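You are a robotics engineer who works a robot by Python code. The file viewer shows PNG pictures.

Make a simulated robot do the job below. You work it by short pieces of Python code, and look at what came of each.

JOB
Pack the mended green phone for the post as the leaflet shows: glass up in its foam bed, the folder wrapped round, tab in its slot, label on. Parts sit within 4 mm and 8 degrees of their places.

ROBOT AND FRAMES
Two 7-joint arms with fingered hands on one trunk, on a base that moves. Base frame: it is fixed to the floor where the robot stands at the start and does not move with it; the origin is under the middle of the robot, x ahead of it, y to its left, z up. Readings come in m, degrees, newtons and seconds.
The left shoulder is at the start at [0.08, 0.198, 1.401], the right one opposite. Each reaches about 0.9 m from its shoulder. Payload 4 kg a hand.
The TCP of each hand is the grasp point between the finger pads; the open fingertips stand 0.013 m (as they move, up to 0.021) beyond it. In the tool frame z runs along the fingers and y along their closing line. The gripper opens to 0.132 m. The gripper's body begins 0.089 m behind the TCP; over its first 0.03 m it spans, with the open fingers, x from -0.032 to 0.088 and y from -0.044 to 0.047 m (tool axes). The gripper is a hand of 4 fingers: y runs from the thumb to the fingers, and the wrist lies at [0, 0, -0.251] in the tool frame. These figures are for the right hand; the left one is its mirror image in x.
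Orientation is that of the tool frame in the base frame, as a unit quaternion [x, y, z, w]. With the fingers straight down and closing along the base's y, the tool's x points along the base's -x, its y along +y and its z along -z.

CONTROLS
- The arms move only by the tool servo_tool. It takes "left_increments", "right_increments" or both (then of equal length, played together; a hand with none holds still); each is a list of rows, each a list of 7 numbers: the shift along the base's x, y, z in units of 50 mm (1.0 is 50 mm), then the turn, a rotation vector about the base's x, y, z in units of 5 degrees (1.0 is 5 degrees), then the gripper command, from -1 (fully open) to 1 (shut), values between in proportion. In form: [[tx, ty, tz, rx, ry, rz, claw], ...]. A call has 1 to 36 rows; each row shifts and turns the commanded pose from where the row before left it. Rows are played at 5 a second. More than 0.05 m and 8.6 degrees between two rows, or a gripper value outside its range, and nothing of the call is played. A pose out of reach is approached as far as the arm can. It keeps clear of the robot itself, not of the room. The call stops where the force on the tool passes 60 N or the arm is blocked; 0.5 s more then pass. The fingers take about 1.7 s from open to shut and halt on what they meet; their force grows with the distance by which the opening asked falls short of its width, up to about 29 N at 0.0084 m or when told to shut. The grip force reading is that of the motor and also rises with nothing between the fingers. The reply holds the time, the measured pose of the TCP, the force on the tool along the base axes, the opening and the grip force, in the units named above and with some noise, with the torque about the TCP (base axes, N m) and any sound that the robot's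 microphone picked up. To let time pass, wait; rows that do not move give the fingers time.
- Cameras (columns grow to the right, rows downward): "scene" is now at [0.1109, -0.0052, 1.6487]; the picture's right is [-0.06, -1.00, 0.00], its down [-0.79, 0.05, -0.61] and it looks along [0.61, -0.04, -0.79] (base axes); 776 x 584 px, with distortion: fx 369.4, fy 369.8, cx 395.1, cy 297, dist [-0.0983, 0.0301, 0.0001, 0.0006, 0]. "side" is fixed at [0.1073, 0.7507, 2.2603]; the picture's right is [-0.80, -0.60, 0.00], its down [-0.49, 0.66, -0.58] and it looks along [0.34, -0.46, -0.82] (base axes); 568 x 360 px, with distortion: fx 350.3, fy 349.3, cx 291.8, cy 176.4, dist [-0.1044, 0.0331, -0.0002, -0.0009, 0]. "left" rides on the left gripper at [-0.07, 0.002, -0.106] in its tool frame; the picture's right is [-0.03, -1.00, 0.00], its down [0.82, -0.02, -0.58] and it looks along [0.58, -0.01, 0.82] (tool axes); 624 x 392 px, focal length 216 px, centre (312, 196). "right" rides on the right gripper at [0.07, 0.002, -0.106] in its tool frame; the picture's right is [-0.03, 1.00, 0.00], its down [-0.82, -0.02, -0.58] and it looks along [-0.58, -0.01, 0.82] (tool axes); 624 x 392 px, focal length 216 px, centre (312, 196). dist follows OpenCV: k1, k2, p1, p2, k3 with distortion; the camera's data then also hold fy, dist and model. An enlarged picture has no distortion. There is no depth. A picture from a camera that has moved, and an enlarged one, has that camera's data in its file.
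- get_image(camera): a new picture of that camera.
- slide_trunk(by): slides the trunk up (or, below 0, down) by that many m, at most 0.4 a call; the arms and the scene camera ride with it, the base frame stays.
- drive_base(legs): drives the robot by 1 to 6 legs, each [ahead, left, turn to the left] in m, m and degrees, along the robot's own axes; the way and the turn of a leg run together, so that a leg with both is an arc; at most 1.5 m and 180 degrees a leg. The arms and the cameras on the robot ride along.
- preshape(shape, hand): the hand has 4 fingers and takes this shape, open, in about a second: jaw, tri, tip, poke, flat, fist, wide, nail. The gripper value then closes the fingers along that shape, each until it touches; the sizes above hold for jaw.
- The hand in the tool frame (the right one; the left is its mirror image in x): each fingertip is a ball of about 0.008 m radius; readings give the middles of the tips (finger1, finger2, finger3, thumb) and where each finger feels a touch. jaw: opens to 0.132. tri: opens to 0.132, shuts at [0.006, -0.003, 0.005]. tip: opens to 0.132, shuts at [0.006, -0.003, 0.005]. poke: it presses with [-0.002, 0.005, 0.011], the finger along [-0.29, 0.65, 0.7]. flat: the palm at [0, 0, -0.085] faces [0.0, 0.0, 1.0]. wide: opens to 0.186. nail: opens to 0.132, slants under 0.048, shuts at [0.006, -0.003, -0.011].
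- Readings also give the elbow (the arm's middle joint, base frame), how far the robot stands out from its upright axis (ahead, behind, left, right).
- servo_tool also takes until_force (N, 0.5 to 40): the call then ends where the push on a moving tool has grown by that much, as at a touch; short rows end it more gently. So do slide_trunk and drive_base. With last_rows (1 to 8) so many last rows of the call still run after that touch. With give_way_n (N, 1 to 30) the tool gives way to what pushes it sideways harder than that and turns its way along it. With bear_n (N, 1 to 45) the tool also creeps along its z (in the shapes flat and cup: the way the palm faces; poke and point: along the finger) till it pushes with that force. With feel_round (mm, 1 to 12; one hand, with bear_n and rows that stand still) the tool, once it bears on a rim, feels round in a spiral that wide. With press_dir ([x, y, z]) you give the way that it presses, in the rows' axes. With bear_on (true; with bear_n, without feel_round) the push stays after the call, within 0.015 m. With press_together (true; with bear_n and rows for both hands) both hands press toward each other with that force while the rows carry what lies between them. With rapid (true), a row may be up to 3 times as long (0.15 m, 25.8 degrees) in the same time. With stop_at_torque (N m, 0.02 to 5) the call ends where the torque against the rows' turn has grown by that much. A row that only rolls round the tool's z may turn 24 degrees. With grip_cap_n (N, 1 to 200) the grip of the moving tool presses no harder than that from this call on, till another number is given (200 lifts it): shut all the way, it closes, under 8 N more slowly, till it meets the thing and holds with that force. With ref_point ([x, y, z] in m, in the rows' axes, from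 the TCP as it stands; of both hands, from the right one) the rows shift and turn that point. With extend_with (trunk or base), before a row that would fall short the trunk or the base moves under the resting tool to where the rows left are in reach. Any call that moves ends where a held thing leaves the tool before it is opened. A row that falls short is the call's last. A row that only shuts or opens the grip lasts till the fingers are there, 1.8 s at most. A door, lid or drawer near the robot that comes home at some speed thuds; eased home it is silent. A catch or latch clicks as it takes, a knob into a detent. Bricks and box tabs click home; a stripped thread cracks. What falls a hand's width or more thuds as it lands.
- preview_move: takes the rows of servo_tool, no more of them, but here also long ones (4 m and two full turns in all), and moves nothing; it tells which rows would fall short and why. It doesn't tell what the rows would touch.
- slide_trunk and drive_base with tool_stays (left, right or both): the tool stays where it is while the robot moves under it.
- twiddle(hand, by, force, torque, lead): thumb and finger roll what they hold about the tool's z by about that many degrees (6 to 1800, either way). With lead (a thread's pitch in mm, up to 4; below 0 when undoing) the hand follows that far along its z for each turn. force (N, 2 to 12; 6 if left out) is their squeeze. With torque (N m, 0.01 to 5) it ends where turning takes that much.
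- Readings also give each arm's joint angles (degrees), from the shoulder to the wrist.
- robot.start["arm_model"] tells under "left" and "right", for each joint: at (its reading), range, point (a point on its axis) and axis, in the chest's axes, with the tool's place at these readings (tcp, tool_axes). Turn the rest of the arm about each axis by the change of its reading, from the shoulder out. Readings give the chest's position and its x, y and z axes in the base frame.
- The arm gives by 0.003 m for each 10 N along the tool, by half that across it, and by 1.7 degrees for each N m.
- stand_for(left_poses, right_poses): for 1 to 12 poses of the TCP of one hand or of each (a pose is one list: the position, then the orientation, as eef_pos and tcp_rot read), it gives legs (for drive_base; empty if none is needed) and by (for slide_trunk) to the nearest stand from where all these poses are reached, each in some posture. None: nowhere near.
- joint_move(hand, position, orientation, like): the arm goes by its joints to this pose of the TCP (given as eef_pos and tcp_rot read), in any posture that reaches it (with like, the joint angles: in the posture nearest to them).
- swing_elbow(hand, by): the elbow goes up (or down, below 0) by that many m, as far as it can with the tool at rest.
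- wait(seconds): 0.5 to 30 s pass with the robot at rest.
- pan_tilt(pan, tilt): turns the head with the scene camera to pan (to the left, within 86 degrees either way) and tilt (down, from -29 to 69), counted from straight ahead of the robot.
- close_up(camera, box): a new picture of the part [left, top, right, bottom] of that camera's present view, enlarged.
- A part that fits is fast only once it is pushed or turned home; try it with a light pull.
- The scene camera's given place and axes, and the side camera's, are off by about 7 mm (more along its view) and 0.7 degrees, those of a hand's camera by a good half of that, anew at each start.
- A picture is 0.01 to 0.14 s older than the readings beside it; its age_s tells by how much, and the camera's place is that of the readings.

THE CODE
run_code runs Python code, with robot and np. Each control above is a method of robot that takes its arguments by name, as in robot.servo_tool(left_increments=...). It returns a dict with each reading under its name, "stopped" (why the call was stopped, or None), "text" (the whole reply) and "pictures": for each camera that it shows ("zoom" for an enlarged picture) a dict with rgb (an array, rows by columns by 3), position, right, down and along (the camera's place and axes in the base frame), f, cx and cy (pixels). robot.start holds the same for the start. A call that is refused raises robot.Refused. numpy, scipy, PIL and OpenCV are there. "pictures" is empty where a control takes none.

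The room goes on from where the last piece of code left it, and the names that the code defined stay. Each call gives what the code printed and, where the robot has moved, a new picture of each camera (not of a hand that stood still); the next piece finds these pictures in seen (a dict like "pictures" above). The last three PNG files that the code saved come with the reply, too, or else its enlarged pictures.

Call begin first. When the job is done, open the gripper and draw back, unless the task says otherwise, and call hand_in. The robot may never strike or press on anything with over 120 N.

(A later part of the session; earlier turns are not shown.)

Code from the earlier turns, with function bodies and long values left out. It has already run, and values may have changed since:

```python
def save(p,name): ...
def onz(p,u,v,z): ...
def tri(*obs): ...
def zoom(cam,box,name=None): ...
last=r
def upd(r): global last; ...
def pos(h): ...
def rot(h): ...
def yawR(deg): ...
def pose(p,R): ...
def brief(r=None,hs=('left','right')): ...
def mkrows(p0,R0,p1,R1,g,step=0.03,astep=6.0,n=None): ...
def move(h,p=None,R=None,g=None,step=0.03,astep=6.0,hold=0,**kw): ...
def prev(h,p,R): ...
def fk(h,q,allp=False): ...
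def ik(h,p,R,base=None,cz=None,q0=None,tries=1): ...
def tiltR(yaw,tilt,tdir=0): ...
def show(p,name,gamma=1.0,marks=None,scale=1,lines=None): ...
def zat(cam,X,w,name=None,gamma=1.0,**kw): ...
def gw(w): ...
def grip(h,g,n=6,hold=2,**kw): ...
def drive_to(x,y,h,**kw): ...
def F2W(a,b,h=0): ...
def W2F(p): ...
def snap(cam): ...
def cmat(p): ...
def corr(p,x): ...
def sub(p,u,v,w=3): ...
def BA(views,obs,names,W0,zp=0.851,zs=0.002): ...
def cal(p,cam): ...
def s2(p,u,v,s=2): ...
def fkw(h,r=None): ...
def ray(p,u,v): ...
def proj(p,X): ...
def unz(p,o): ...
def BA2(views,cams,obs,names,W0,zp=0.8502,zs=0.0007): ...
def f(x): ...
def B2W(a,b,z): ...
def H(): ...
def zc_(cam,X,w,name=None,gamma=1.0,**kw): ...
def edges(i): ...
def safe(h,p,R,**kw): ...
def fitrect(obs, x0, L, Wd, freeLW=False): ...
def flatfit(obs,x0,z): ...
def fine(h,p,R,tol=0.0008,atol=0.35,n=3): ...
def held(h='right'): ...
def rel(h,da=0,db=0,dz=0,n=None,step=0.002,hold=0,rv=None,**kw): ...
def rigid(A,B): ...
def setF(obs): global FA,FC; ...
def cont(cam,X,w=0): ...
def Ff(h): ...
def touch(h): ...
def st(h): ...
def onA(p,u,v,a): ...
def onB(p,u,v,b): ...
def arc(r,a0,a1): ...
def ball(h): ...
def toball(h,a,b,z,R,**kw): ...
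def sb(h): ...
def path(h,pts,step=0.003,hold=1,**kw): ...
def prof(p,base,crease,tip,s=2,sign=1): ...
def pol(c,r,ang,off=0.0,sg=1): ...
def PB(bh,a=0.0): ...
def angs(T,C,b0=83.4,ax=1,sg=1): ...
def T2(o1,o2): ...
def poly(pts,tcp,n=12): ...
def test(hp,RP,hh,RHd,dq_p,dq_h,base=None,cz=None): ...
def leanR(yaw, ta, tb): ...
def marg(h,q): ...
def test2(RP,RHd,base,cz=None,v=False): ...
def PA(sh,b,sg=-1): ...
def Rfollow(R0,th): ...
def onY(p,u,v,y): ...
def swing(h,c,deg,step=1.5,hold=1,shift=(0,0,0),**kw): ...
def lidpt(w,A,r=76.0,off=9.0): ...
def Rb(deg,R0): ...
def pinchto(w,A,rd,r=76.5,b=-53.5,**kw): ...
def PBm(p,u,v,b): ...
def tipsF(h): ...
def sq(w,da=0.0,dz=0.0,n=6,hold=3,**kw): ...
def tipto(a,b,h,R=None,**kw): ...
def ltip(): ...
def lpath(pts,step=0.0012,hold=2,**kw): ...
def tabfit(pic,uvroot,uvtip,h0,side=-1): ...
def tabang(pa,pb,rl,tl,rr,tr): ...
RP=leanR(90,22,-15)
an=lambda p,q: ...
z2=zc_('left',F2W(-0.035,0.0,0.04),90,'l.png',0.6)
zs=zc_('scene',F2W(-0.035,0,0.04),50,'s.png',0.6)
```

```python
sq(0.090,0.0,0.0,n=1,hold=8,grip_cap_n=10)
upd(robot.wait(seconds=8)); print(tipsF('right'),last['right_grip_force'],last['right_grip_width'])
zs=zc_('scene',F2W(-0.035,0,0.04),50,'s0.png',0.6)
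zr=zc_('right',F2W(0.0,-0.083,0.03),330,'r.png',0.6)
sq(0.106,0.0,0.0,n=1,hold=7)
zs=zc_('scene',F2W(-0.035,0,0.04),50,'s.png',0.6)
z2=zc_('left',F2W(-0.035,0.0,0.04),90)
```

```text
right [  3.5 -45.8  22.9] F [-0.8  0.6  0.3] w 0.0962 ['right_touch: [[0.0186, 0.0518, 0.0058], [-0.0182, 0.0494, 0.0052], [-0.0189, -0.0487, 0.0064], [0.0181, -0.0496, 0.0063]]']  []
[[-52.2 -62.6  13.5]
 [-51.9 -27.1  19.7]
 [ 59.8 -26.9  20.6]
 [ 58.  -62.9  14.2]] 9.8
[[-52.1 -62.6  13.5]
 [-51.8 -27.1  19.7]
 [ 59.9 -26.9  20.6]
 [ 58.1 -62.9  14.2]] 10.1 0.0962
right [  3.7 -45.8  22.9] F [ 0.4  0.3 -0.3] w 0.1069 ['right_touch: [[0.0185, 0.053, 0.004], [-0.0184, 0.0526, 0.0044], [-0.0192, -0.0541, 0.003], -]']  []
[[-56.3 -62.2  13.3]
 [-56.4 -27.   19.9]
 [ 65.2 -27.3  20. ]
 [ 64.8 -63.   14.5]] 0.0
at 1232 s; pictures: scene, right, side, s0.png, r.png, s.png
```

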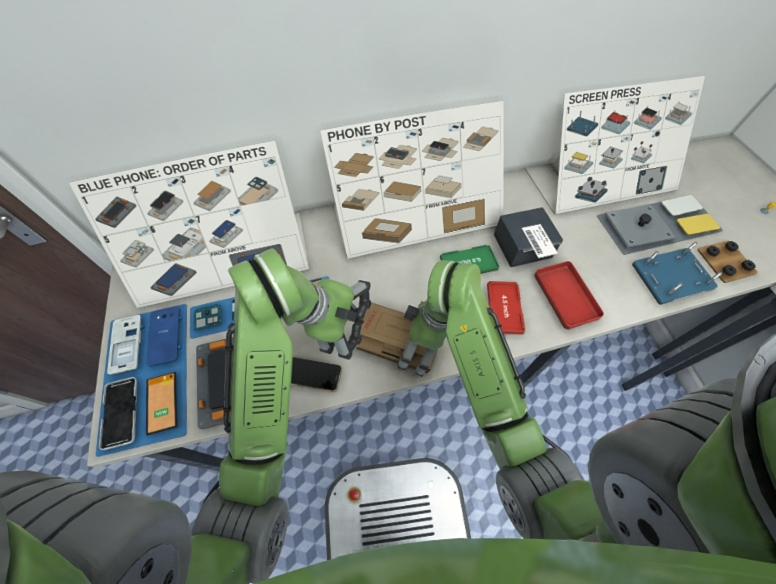

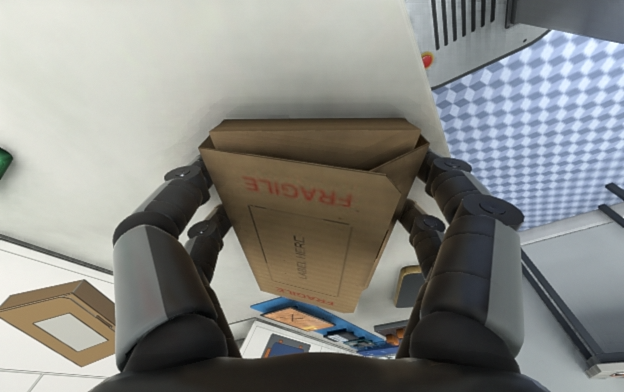

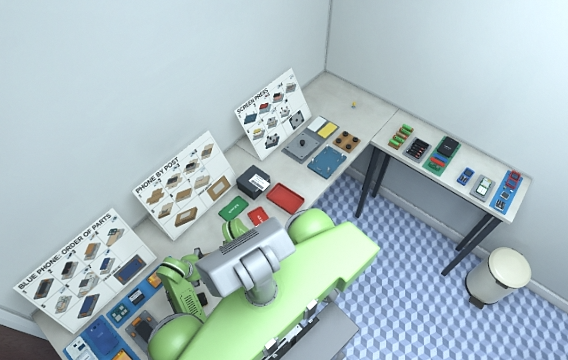

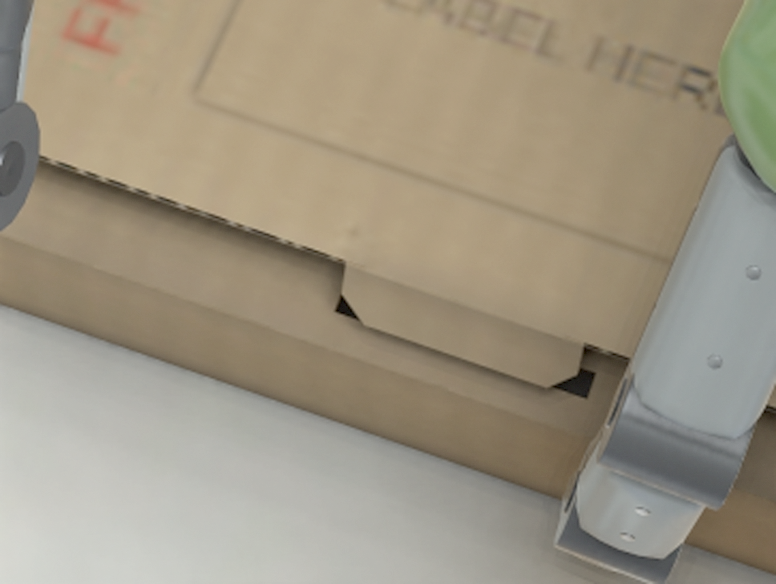

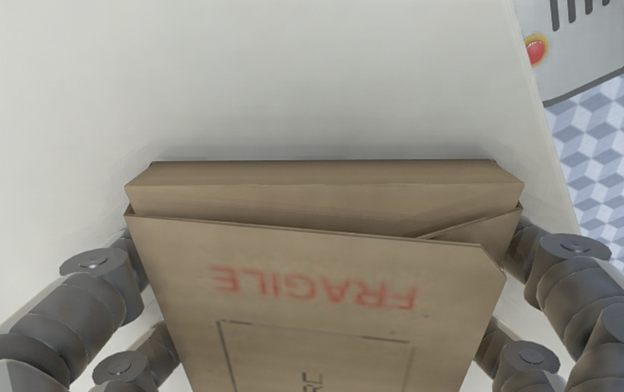

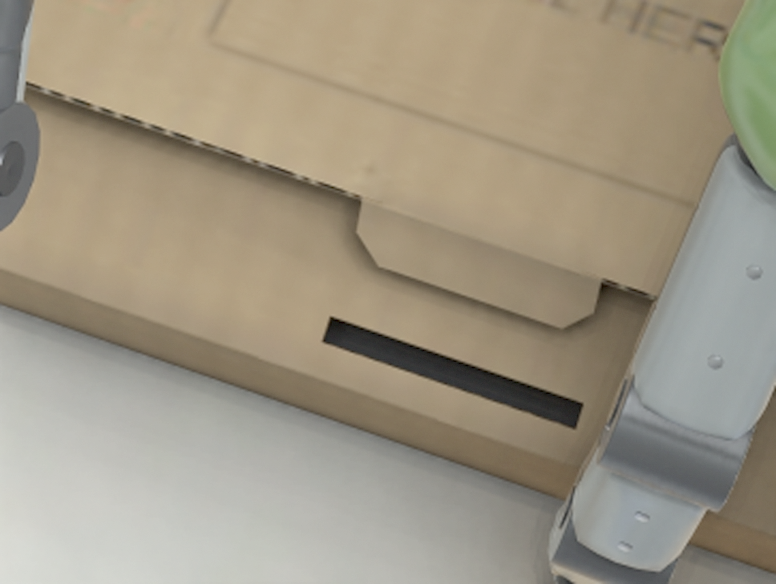

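```python
sq(0.1025,0.0,0.0,n=1,hold=7)
zs=zc_('scene',F2W(-0.035,0,0.04),50,'s.png',0.6)
z2=zc_('left',F2W(-0.035,0.0,0.04),90,'l.png',0.6)
```

```text
right [  3.5 -45.8  23.1] F [-0.4  0.3 -0.2] w 0.1017 ['right_touch: [[0.0191, 0.0509, 0.0058], [-0.0178, 0.0512, 0.0056], [-0.0188, -0.0511, 0.0059], [0.0183, -0.05, 0.0057]]']  []
[[-54.5 -63.   13.5]
 [-53.8 -25.7  20.7]
 [ 61.1 -27.1  20.4]
 [ 60.6 -62.8  14.3]] 3.0
at 1234 s; pictures: scene, right, side, s.png, l.png
```

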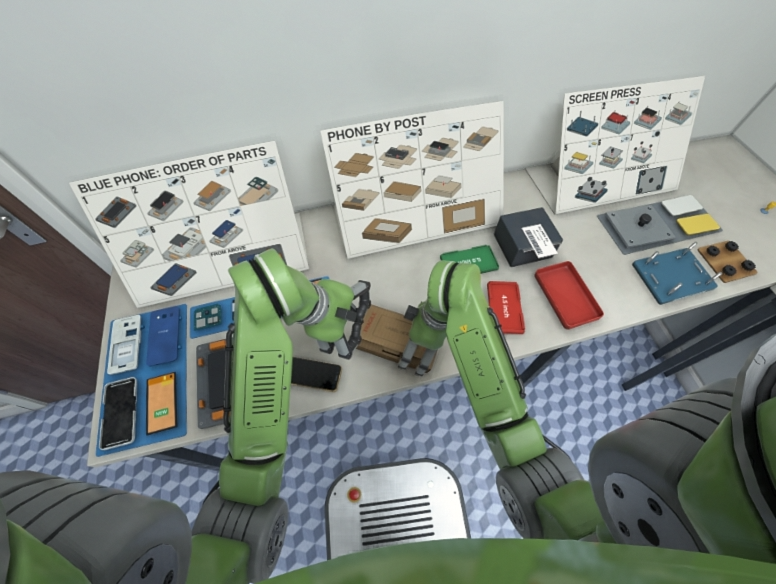

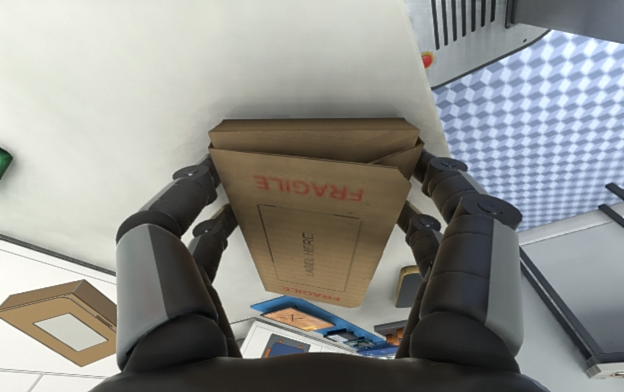

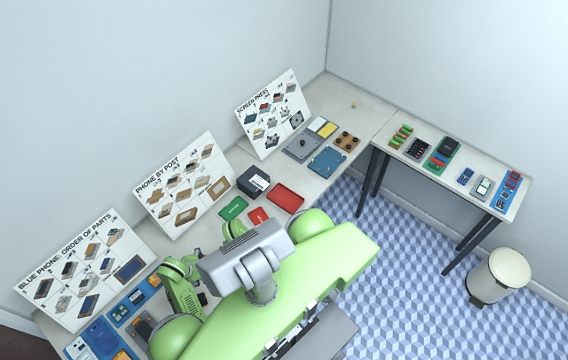

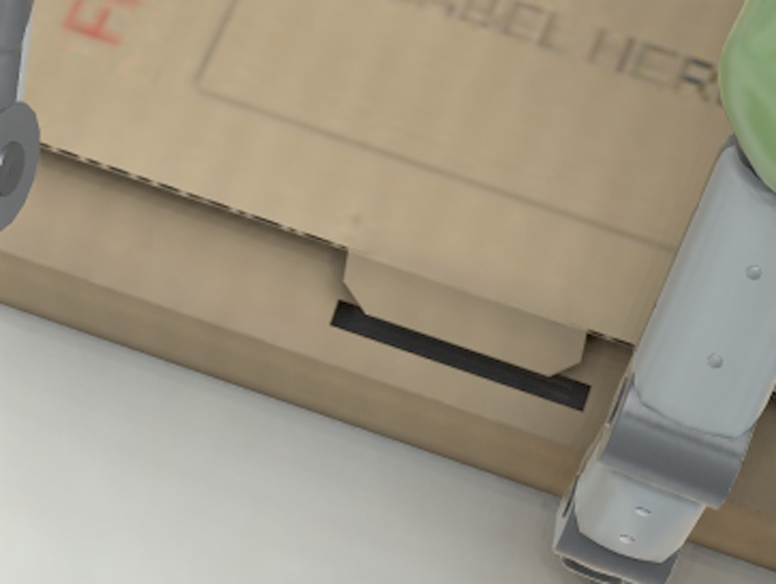

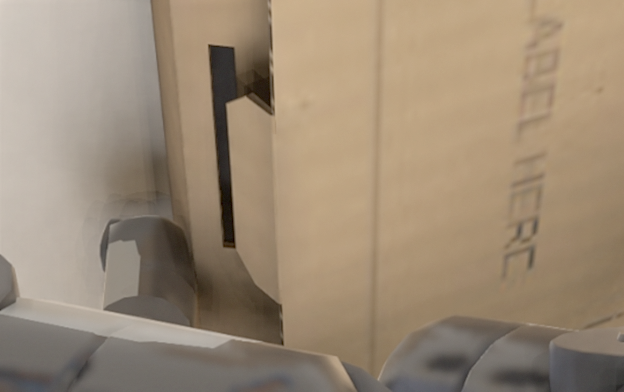

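```python
print('root L',T2((z2,273,116),(zs,347,247)))
print('tip L',T2((z2,226,104),(zs,366,314)),'tip R',T2((z2,236,250),(zs,549,377)))
print('slot front L',T2((z2,208,44),(zs,330,324)),'rear L',T2((z2,234,47),(zs,339,299)))
print('slot front R',T2((z2,222,247),(zs,584,410)))
```

```text
root L (array([-36. ,  18.8,  45.9]), [0.0005, 0.0005])
tip L (array([-40.7,  14.5,  35.2]), [0.0006, 0.0006]) tip R (array([-41.5, -13.5,  35.4]), [0.0007, 0.0007])
slot front L (array([-41.1,  20.1,  27.6]), [0.0005, 0.0005]) rear L (array([-37.6,  19.9,  29. ]), [0.0005, 0.0005])
slot front R (array([-42.2, -18.9,  27.8]), [0.0004, 0.0004])
at 1234 s; pictures: none, as the robot has not moved
```

```python
sq(0.1042,0.0,0.0,n=1,hold=8)
zs=zc_('scene',F2W(-0.035,0,0.04),50,'s.png',0.6)
z2=zc_('left',F2W(-0.035,0.0,0.04),90,'l.png',0.6)
```

```text
right [  3.8 -45.9  22.8] F [-0.   0.2 -0.3] w 0.1045 ['right_touch: [-, [-0.0177, 0.0505, 0.0062], [-0.019, -0.0516, 0.0051], [0.0175, -0.0513, 0.0034]]']  []
[[-56.7 -62.2  13.5]
 [-55.3 -27.2  20. ]
 [ 63.3 -27.3  19.9]
 [ 63.  -63.2  13.9]] 0.0
at 1236 s; pictures: scene, side, s.png, l.png
```

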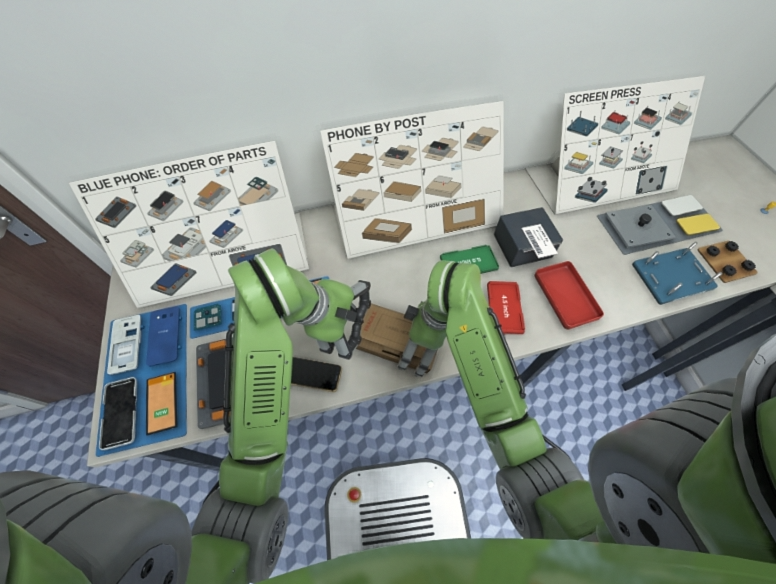

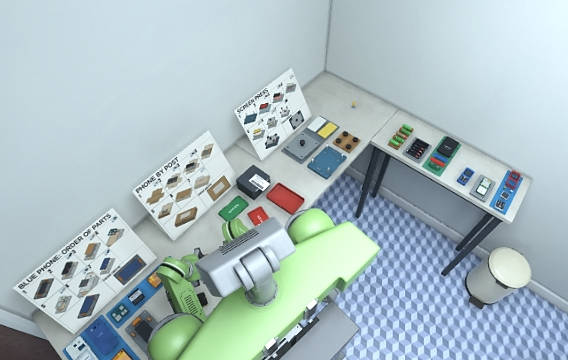

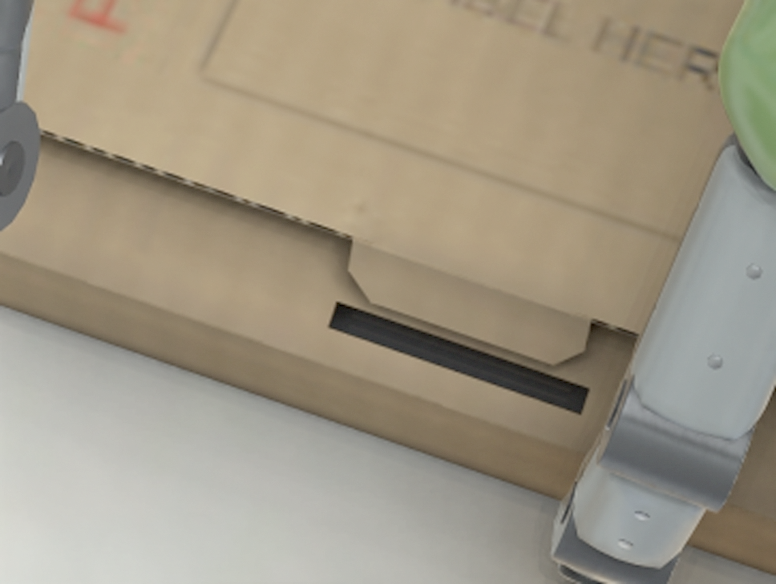

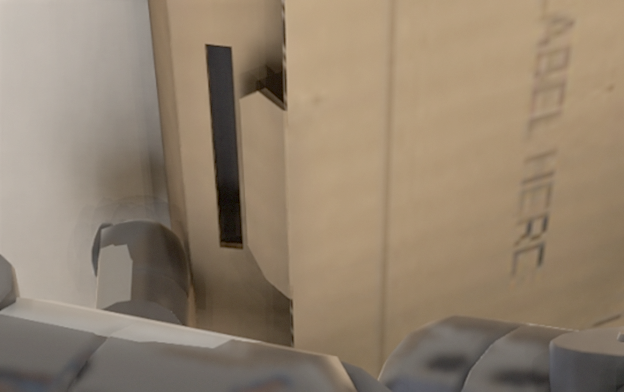

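```python
def heard(): return [l for l in last['text'].split('\n') if l.startswith('heard')]
toball('left',-0.028,0.05,0.064,RP,step=0.008,hold=2); sb('left')
path('left',[(-0.028,0.05,0.0505)],step=0.0012,hold=3,until_force=3); sb('left')
zs=zc_('scene',F2W(-0.035,0,0.04),50,'s0.png',0.6)
for i in range(4):
    rel('left',0,0,-0.001,step=0.001,hold=4)
    print(i,(ball('left')*1000).round(1),Ff('left'),'touch' if '[' in touch('left')[0][13:] else '-',heard()) if touch('left') else print(i,(ball('left')*1000).round(1),Ff('left'),'-',heard())
zs=zc_('scene',F2W(-0.035,0,0.04),50,'s.png',0.6)
z2=zc_('left',F2W(-0.038,-0.01,0.035),90,'l.png',0.6)
```

```text
left ball [-27.3  50.1  62.8] F [-0.7  0.3  0.2] []  []
left ball [-29.4  50.   51.6] F [ 0.6 -0.4  1.2] ['left_touch: [-, -, -, [-0.0012, 0.0004, 0.0158]]']  []
0 [-28.8  49.5  50.5] [0.2 0.1 0.6] - []
1 [-28.8  50.6  49.6] [-1.4 -0.5  0.2] touch []
2 [-29.6  49.8  49.6] [-0.2 -0.2  0.5] - []
3 [-29.4  50.3  47. ] [ 0.7 -0.4  0.5] touch []
at 1247 s; pictures: scene, left, side, s0.png, s.png, l.png
```

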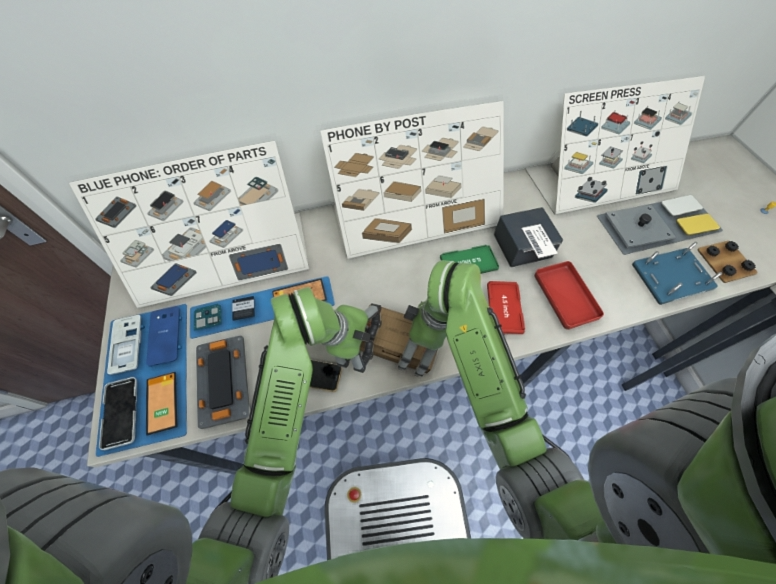

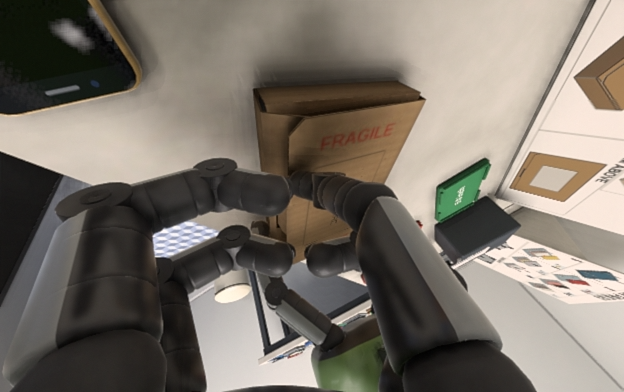

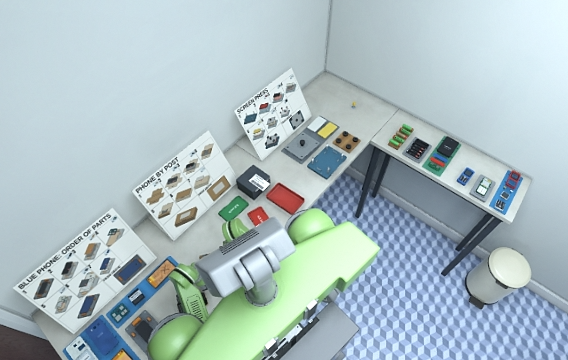

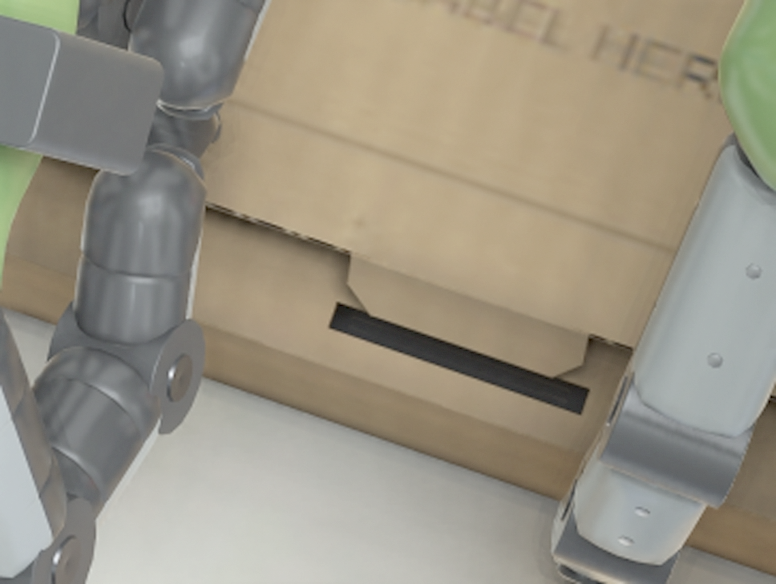

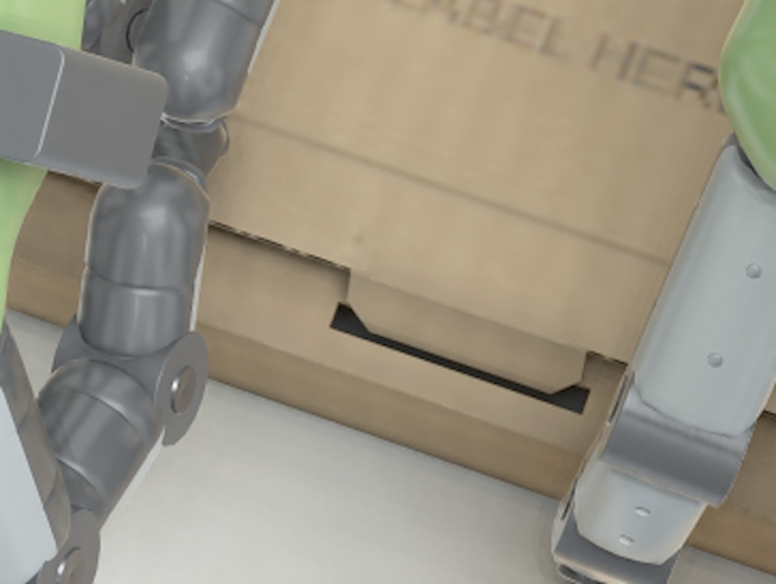

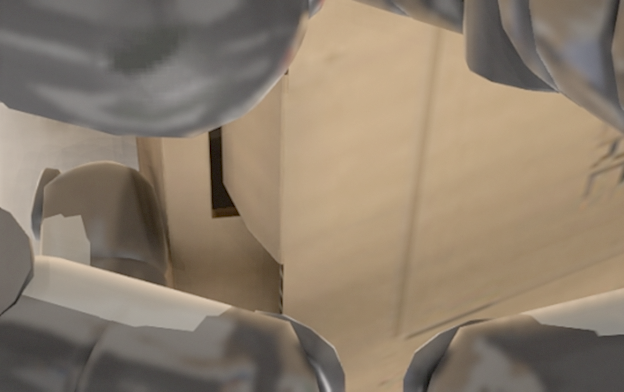

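```python
def stepdn(n,dz=-0.001,fmax=8):
    for i in range(n):
        rel('left',0,0,dz,step=0.002,hold=4)
        print(i,(ball('left')*1000).round(1),Ff('left'),'touch' if touch('left') else '-',heard(),'R',Ff('right'))
        if Ff('left')[2]>fmax: break
stepdn(6)
zs=zc_('scene',F2W(-0.035,0,0.04),50,'s.png',0.6)
z2=zc_('left',F2W(-0.038,-0.01,0.035),90,'l.png',0.6)
```

```text
0 [-30.3  50.6  46.4] [-0.2  0.2 -0.1] - ['heard: click'] R [-0.1  0.6  0.4]
1 [-29.4  50.1  45.6] [ 0.6 -0.7  1.3] touch [] R [-0.1  0.9 -0.9]
2 [-29.3  49.6  44.5] [-0.1  1.5  1. ] touch [] R [-0.5  0.2  0.7]
3 [-29.4  49.3  44.1] [0.2 0.1 0.9] touch [] R [ 0.5 -0.   0.4]
4 [-29.4  49.4  42.6] [-0.3 -0.6  0.9] touch ['heard: click'] R [ 1.2  0.6 -0.6]
5 [-30.3  49.9  41.3] [-0.   0.4  0.9] touch [] R [-0.1 -0.2  0.4]
at 1255 s; pictures: scene, left, side, s.png, l.png
```

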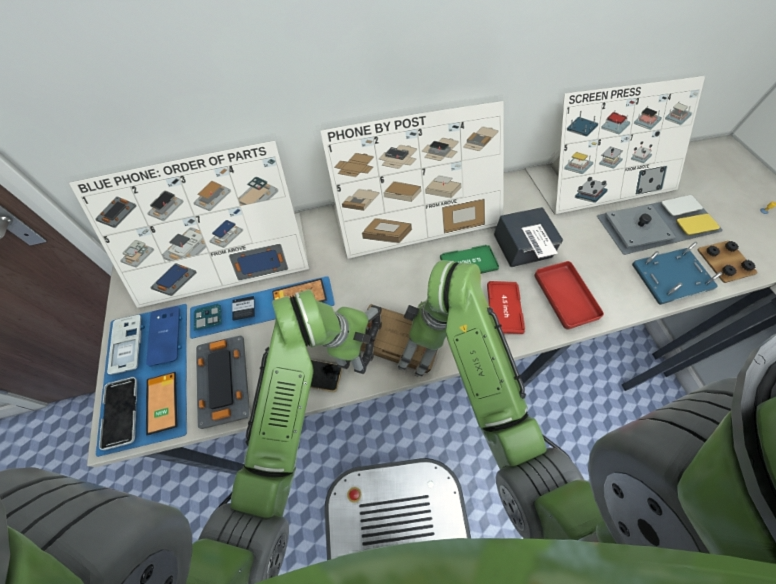

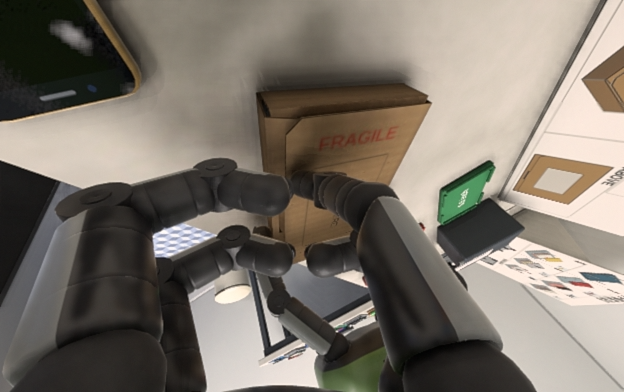

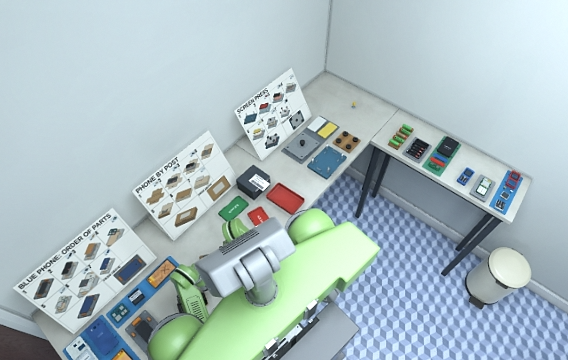

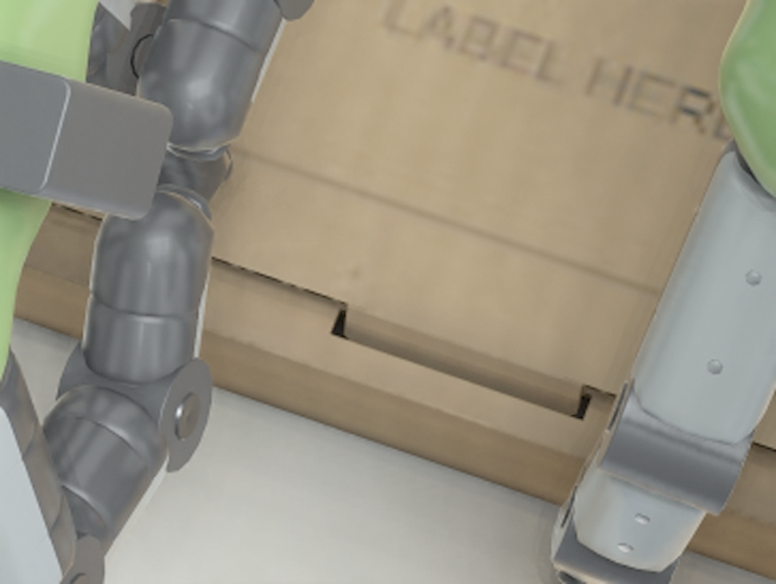

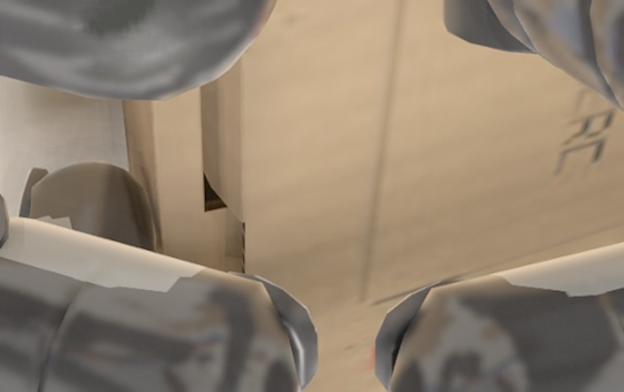

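```python
stepdn(7,fmax=6)
zs=zc_('scene',F2W(-0.035,0,0.04),50,'s.png',0.6)
z2=zc_('left',F2W(-0.038,-0.01,0.035),90,'l.png',0.6)
zr=zc_('right',F2W(0.0,-0.083,0.03),330,'r.png',0.6)
```

```text
0 [-31.1  50.1  39.1] [ 0.7 -0.3  1.5] touch ['heard: click'] R [-0.1  0.6  0.9]
1 [-31.3  50.4  38.7] [0.3 0.1 0. ] touch [] R [-0.3  1.3 -0.6]
2 [-31.1  50.9  38.5] [ 0.3 -1.8  2.7] touch [] R [-1.1  0.3  0.4]
3 [-30.2  50.6  37.9] [-0.7  1.   4.5] touch [] R [ 0.3  0.6 -0.5]
4 [-30.5  50.5  37.8] [-1.5  0.2  5.1] touch [] R [ 0.1 -0.4 -0.4]
5 [-30.5  50.6  38. ] [-0.3 -0.2  7.4] touch [] R [-0.6  0.6 -1. ]
at 1263 s; pictures: scene, side, s.png, l.png, r.png
```

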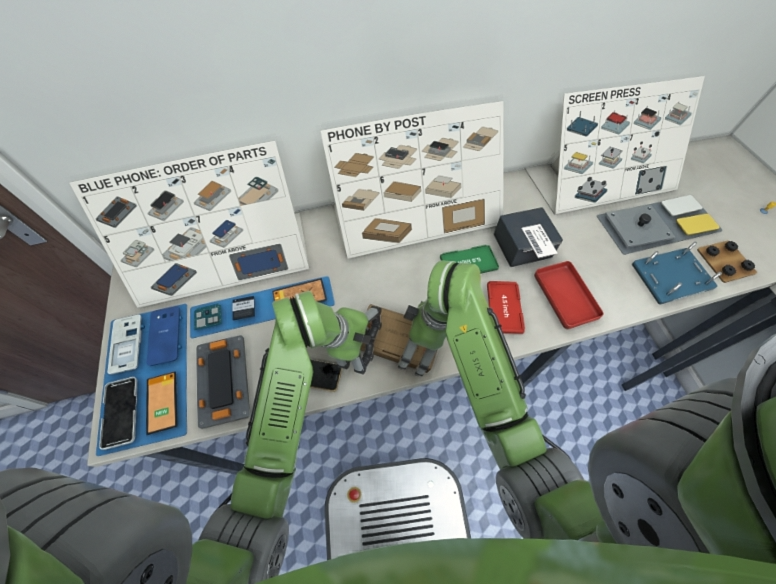

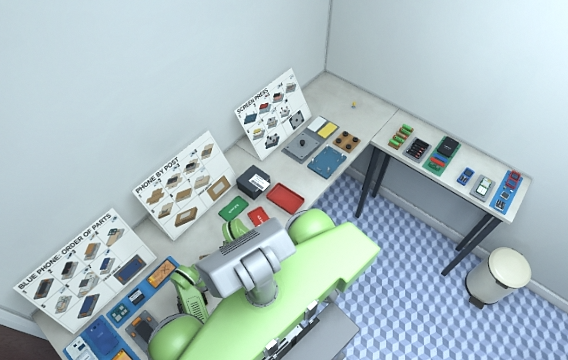

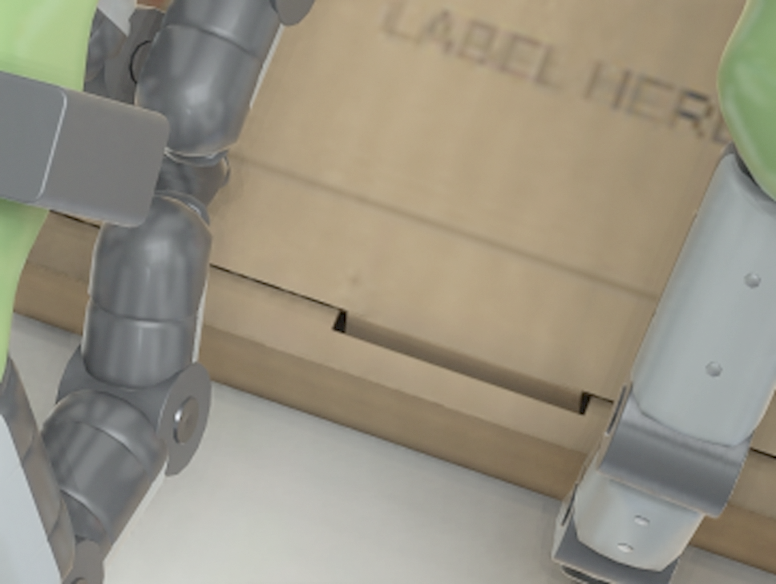

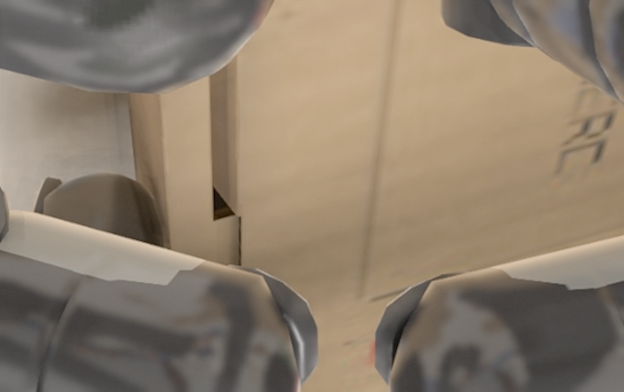

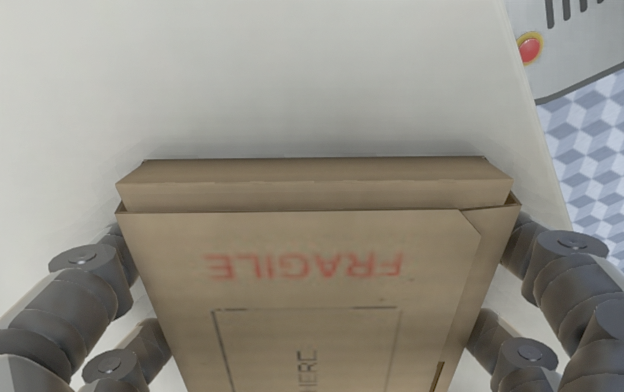

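```python
sq(0.109,0,0,n=1,hold=6); print(heard(),Ff('left'))
zs=zc_('scene',F2W(-0.035,0,0.04),50,'s0.png',0.6)
sq(0.118,0,0,n=1,hold=6); print(heard(),Ff('left'))
zs=zc_('scene',F2W(-0.035,0,0.04),50,'s.png',0.6)
zr=zc_('right',F2W(0.0,-0.083,0.03),330,'r.png',0.6)
```

```text
right [  2.4 -46.6  23.4] F [0.9 0.4 0.3] w 0.108 []  []
[[-59.5 -63.9  15.5]
 [-59.6 -27.4  20.1]
 [ 64.4 -28.9  21.2]
 [ 65.2 -63.6  15.7]] 0.1
[] [-1.6 -0.   7.8]
right [  2.4 -46.6  23.4] F [-0.2 -0.1 -0.6] w 0.1173 []  []
[[-64.3 -62.7  14.9]
 [-64.5 -27.3  21.5]
 [ 68.9 -28.9  21.5]
 [ 68.9 -63.7  15. ]] 0.0
[] [-1.6 -0.9  8. ]
at 1267 s; pictures: scene, right, side, s0.png, s.png, r.png
```

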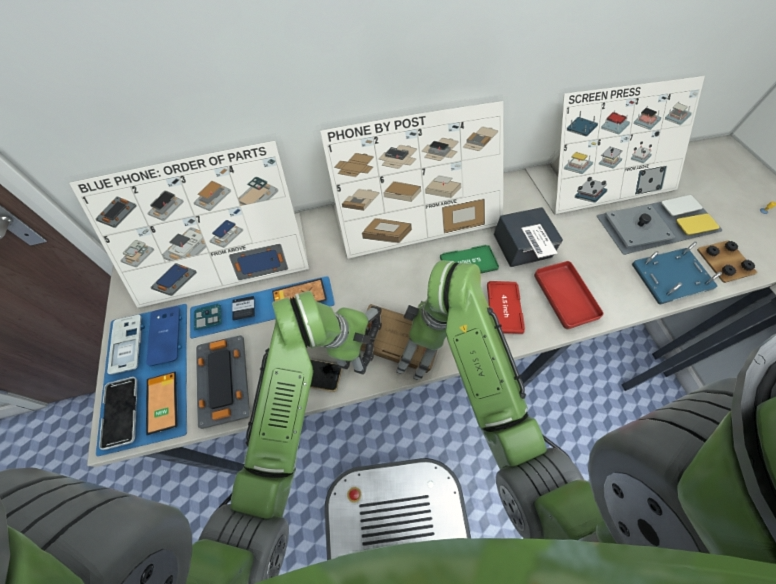

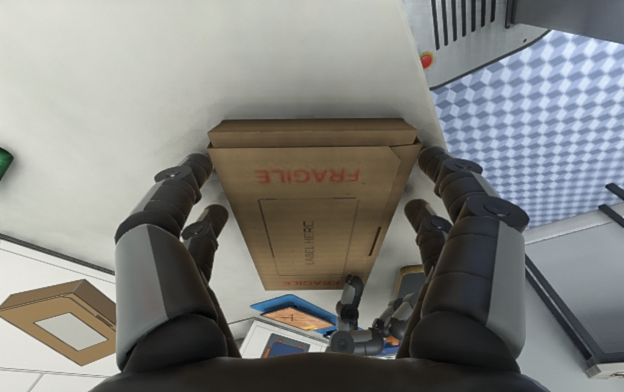

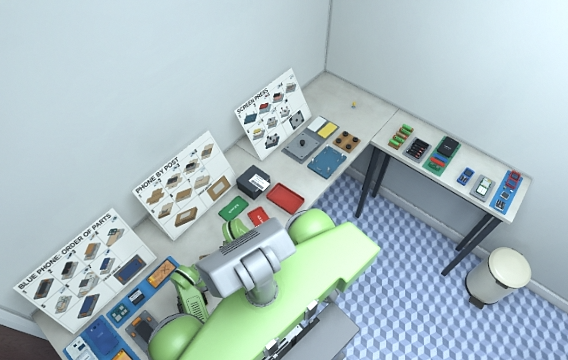

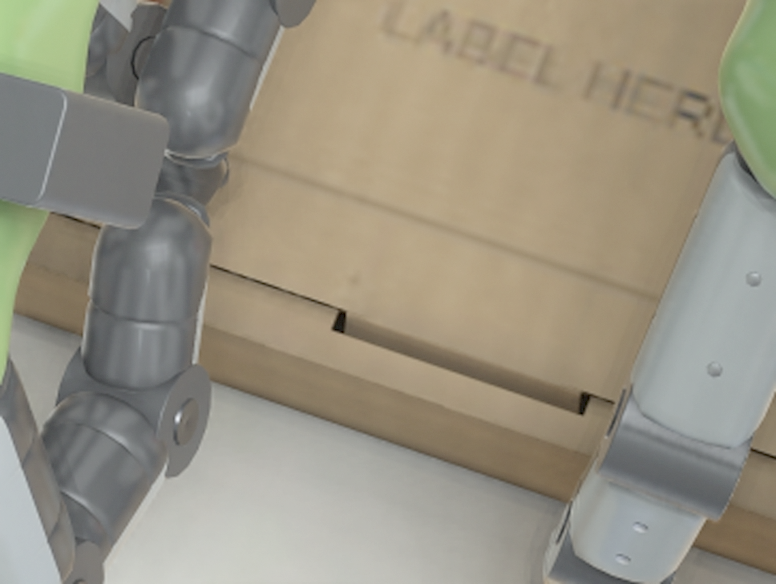

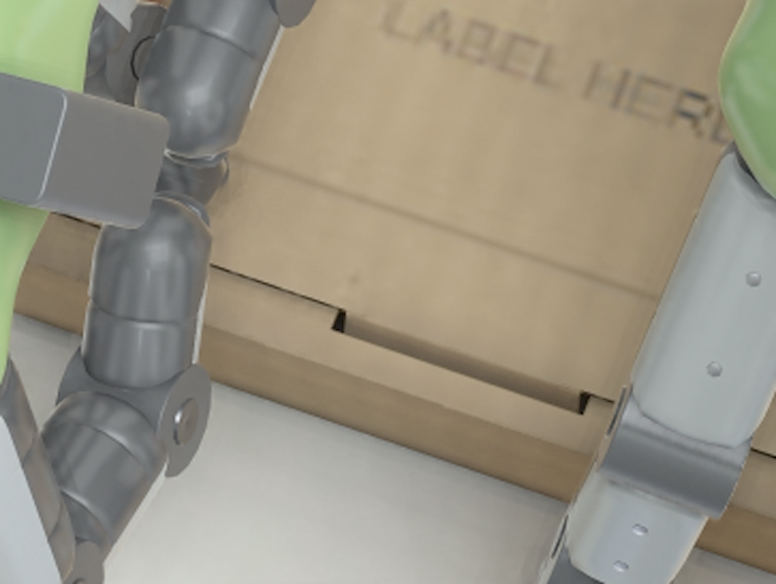

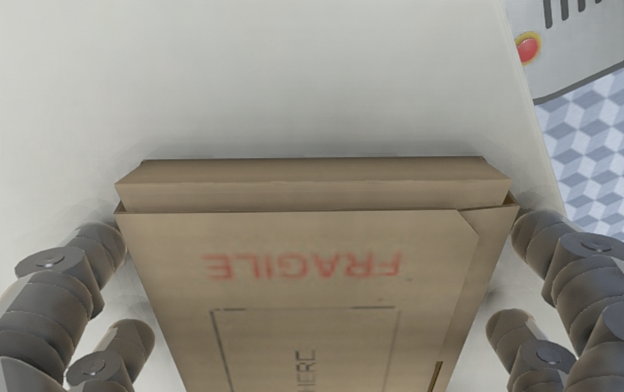

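```python
ims=[]
for i in range(8):
    rel('left',0,0,0.001,step=0.002,hold=4)
    print(i,(ball('left')*1000).round(1),Ff('left'),'touch' if touch('left') else '-',heard())
    if i in(3,5,7): ims.append(zc_('scene',F2W(-0.035,0,0.04),50,'s%d.png'%i,0.6))
```

```text
0 [-30.4  50.2  38. ] [-1.8 -0.6  6.5] touch []
1 [-30.3  50.5  38.1] [-0.1 -1.3  7. ] touch []
2 [-30.   50.5  38. ] [-1.1  0.2  3.8] touch []
3 [-30.4  50.8  38.4] [-0.2 -0.3  1.2] touch []
4 [-29.8  50.4  40.2] [ 0.8 -0.3  0. ] touch []
5 [-29.9  50.3  40.7] [-1.3 -0.2  1.3] touch []
6 [-31.   50.7  43. ] [-0.1 -0.3  0.5] touch ['heard: click']
7 [-29.3  49.7  44.1] [ 0.8  0.1 -0.2] touch ['heard: click']
at 1276 s; pictures: scene, left, side, s3.png, s5.png, s7.png
```

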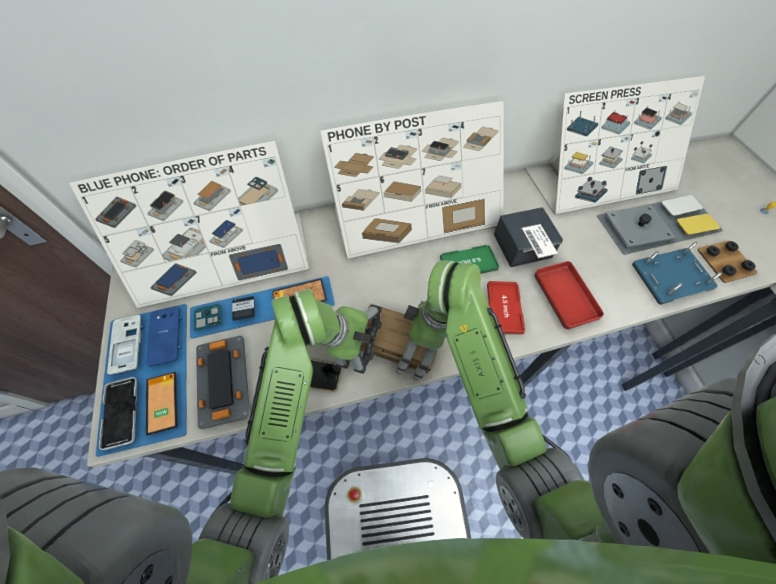

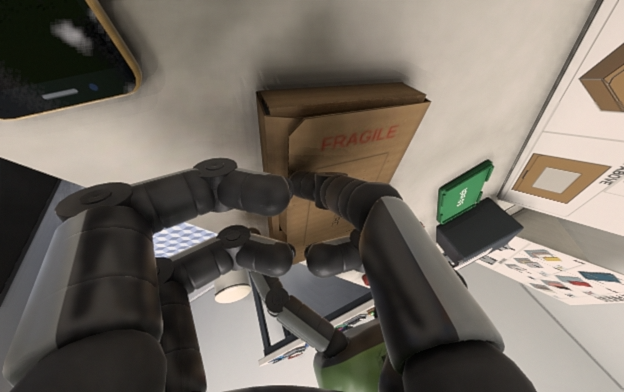

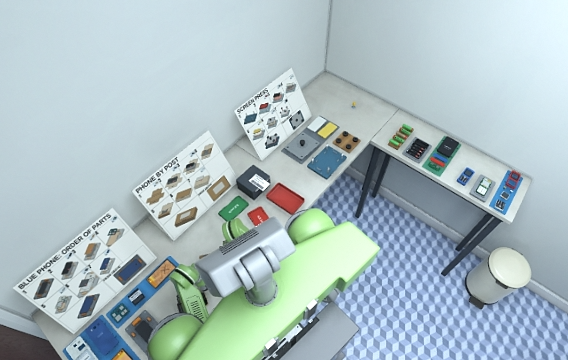

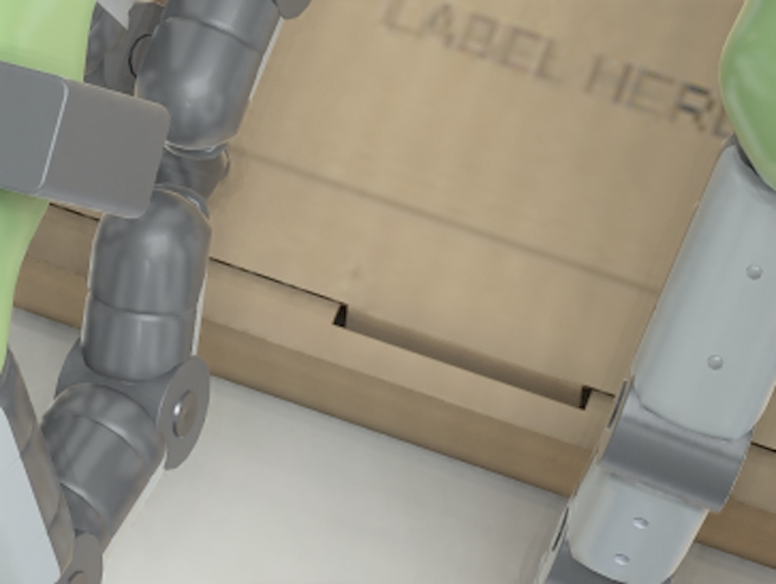

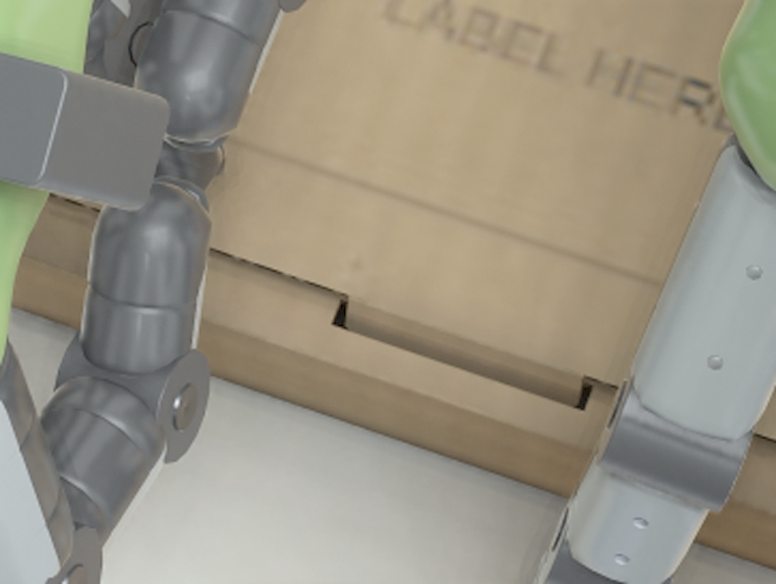

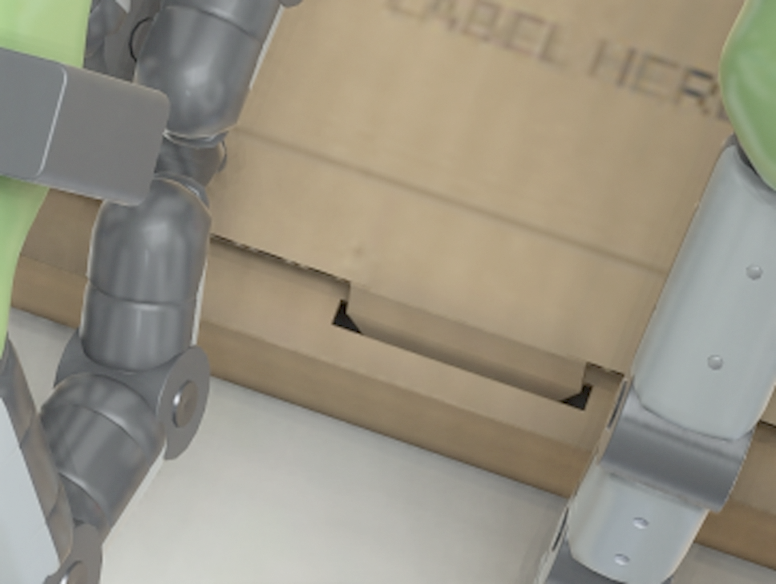

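```python
for i in range(4):
    rel('left',0,0,0.001,step=0.002,hold=6)
    print(i,(ball('left')*1000).round(1),Ff('left'),'touch' if touch('left') else '-',heard())
    if i in(1,3): ims.append(zc_('scene',F2W(-0.035,0,0.04),50,'s%d.png'%i,0.6))
z2=zc_('left',F2W(-0.038,-0.01,0.035),90,'l.png',0.6)
```

```text
0 [-30.8  49.9  43.3] [-0.8 -1.2  0.6] touch []
1 [-30.4  50.   43.8] [ 0.6 -0.1 -0.2] - []
2 [-30.3  50.5  47.2] [ 0.9 -0.5 -0.4] - []
3 [-28.9  51.2  47.2] [ 0.3  0.3 -0.8] - []
at 1282 s; pictures: scene, left, side, s1.png, s3.png, l.png
```

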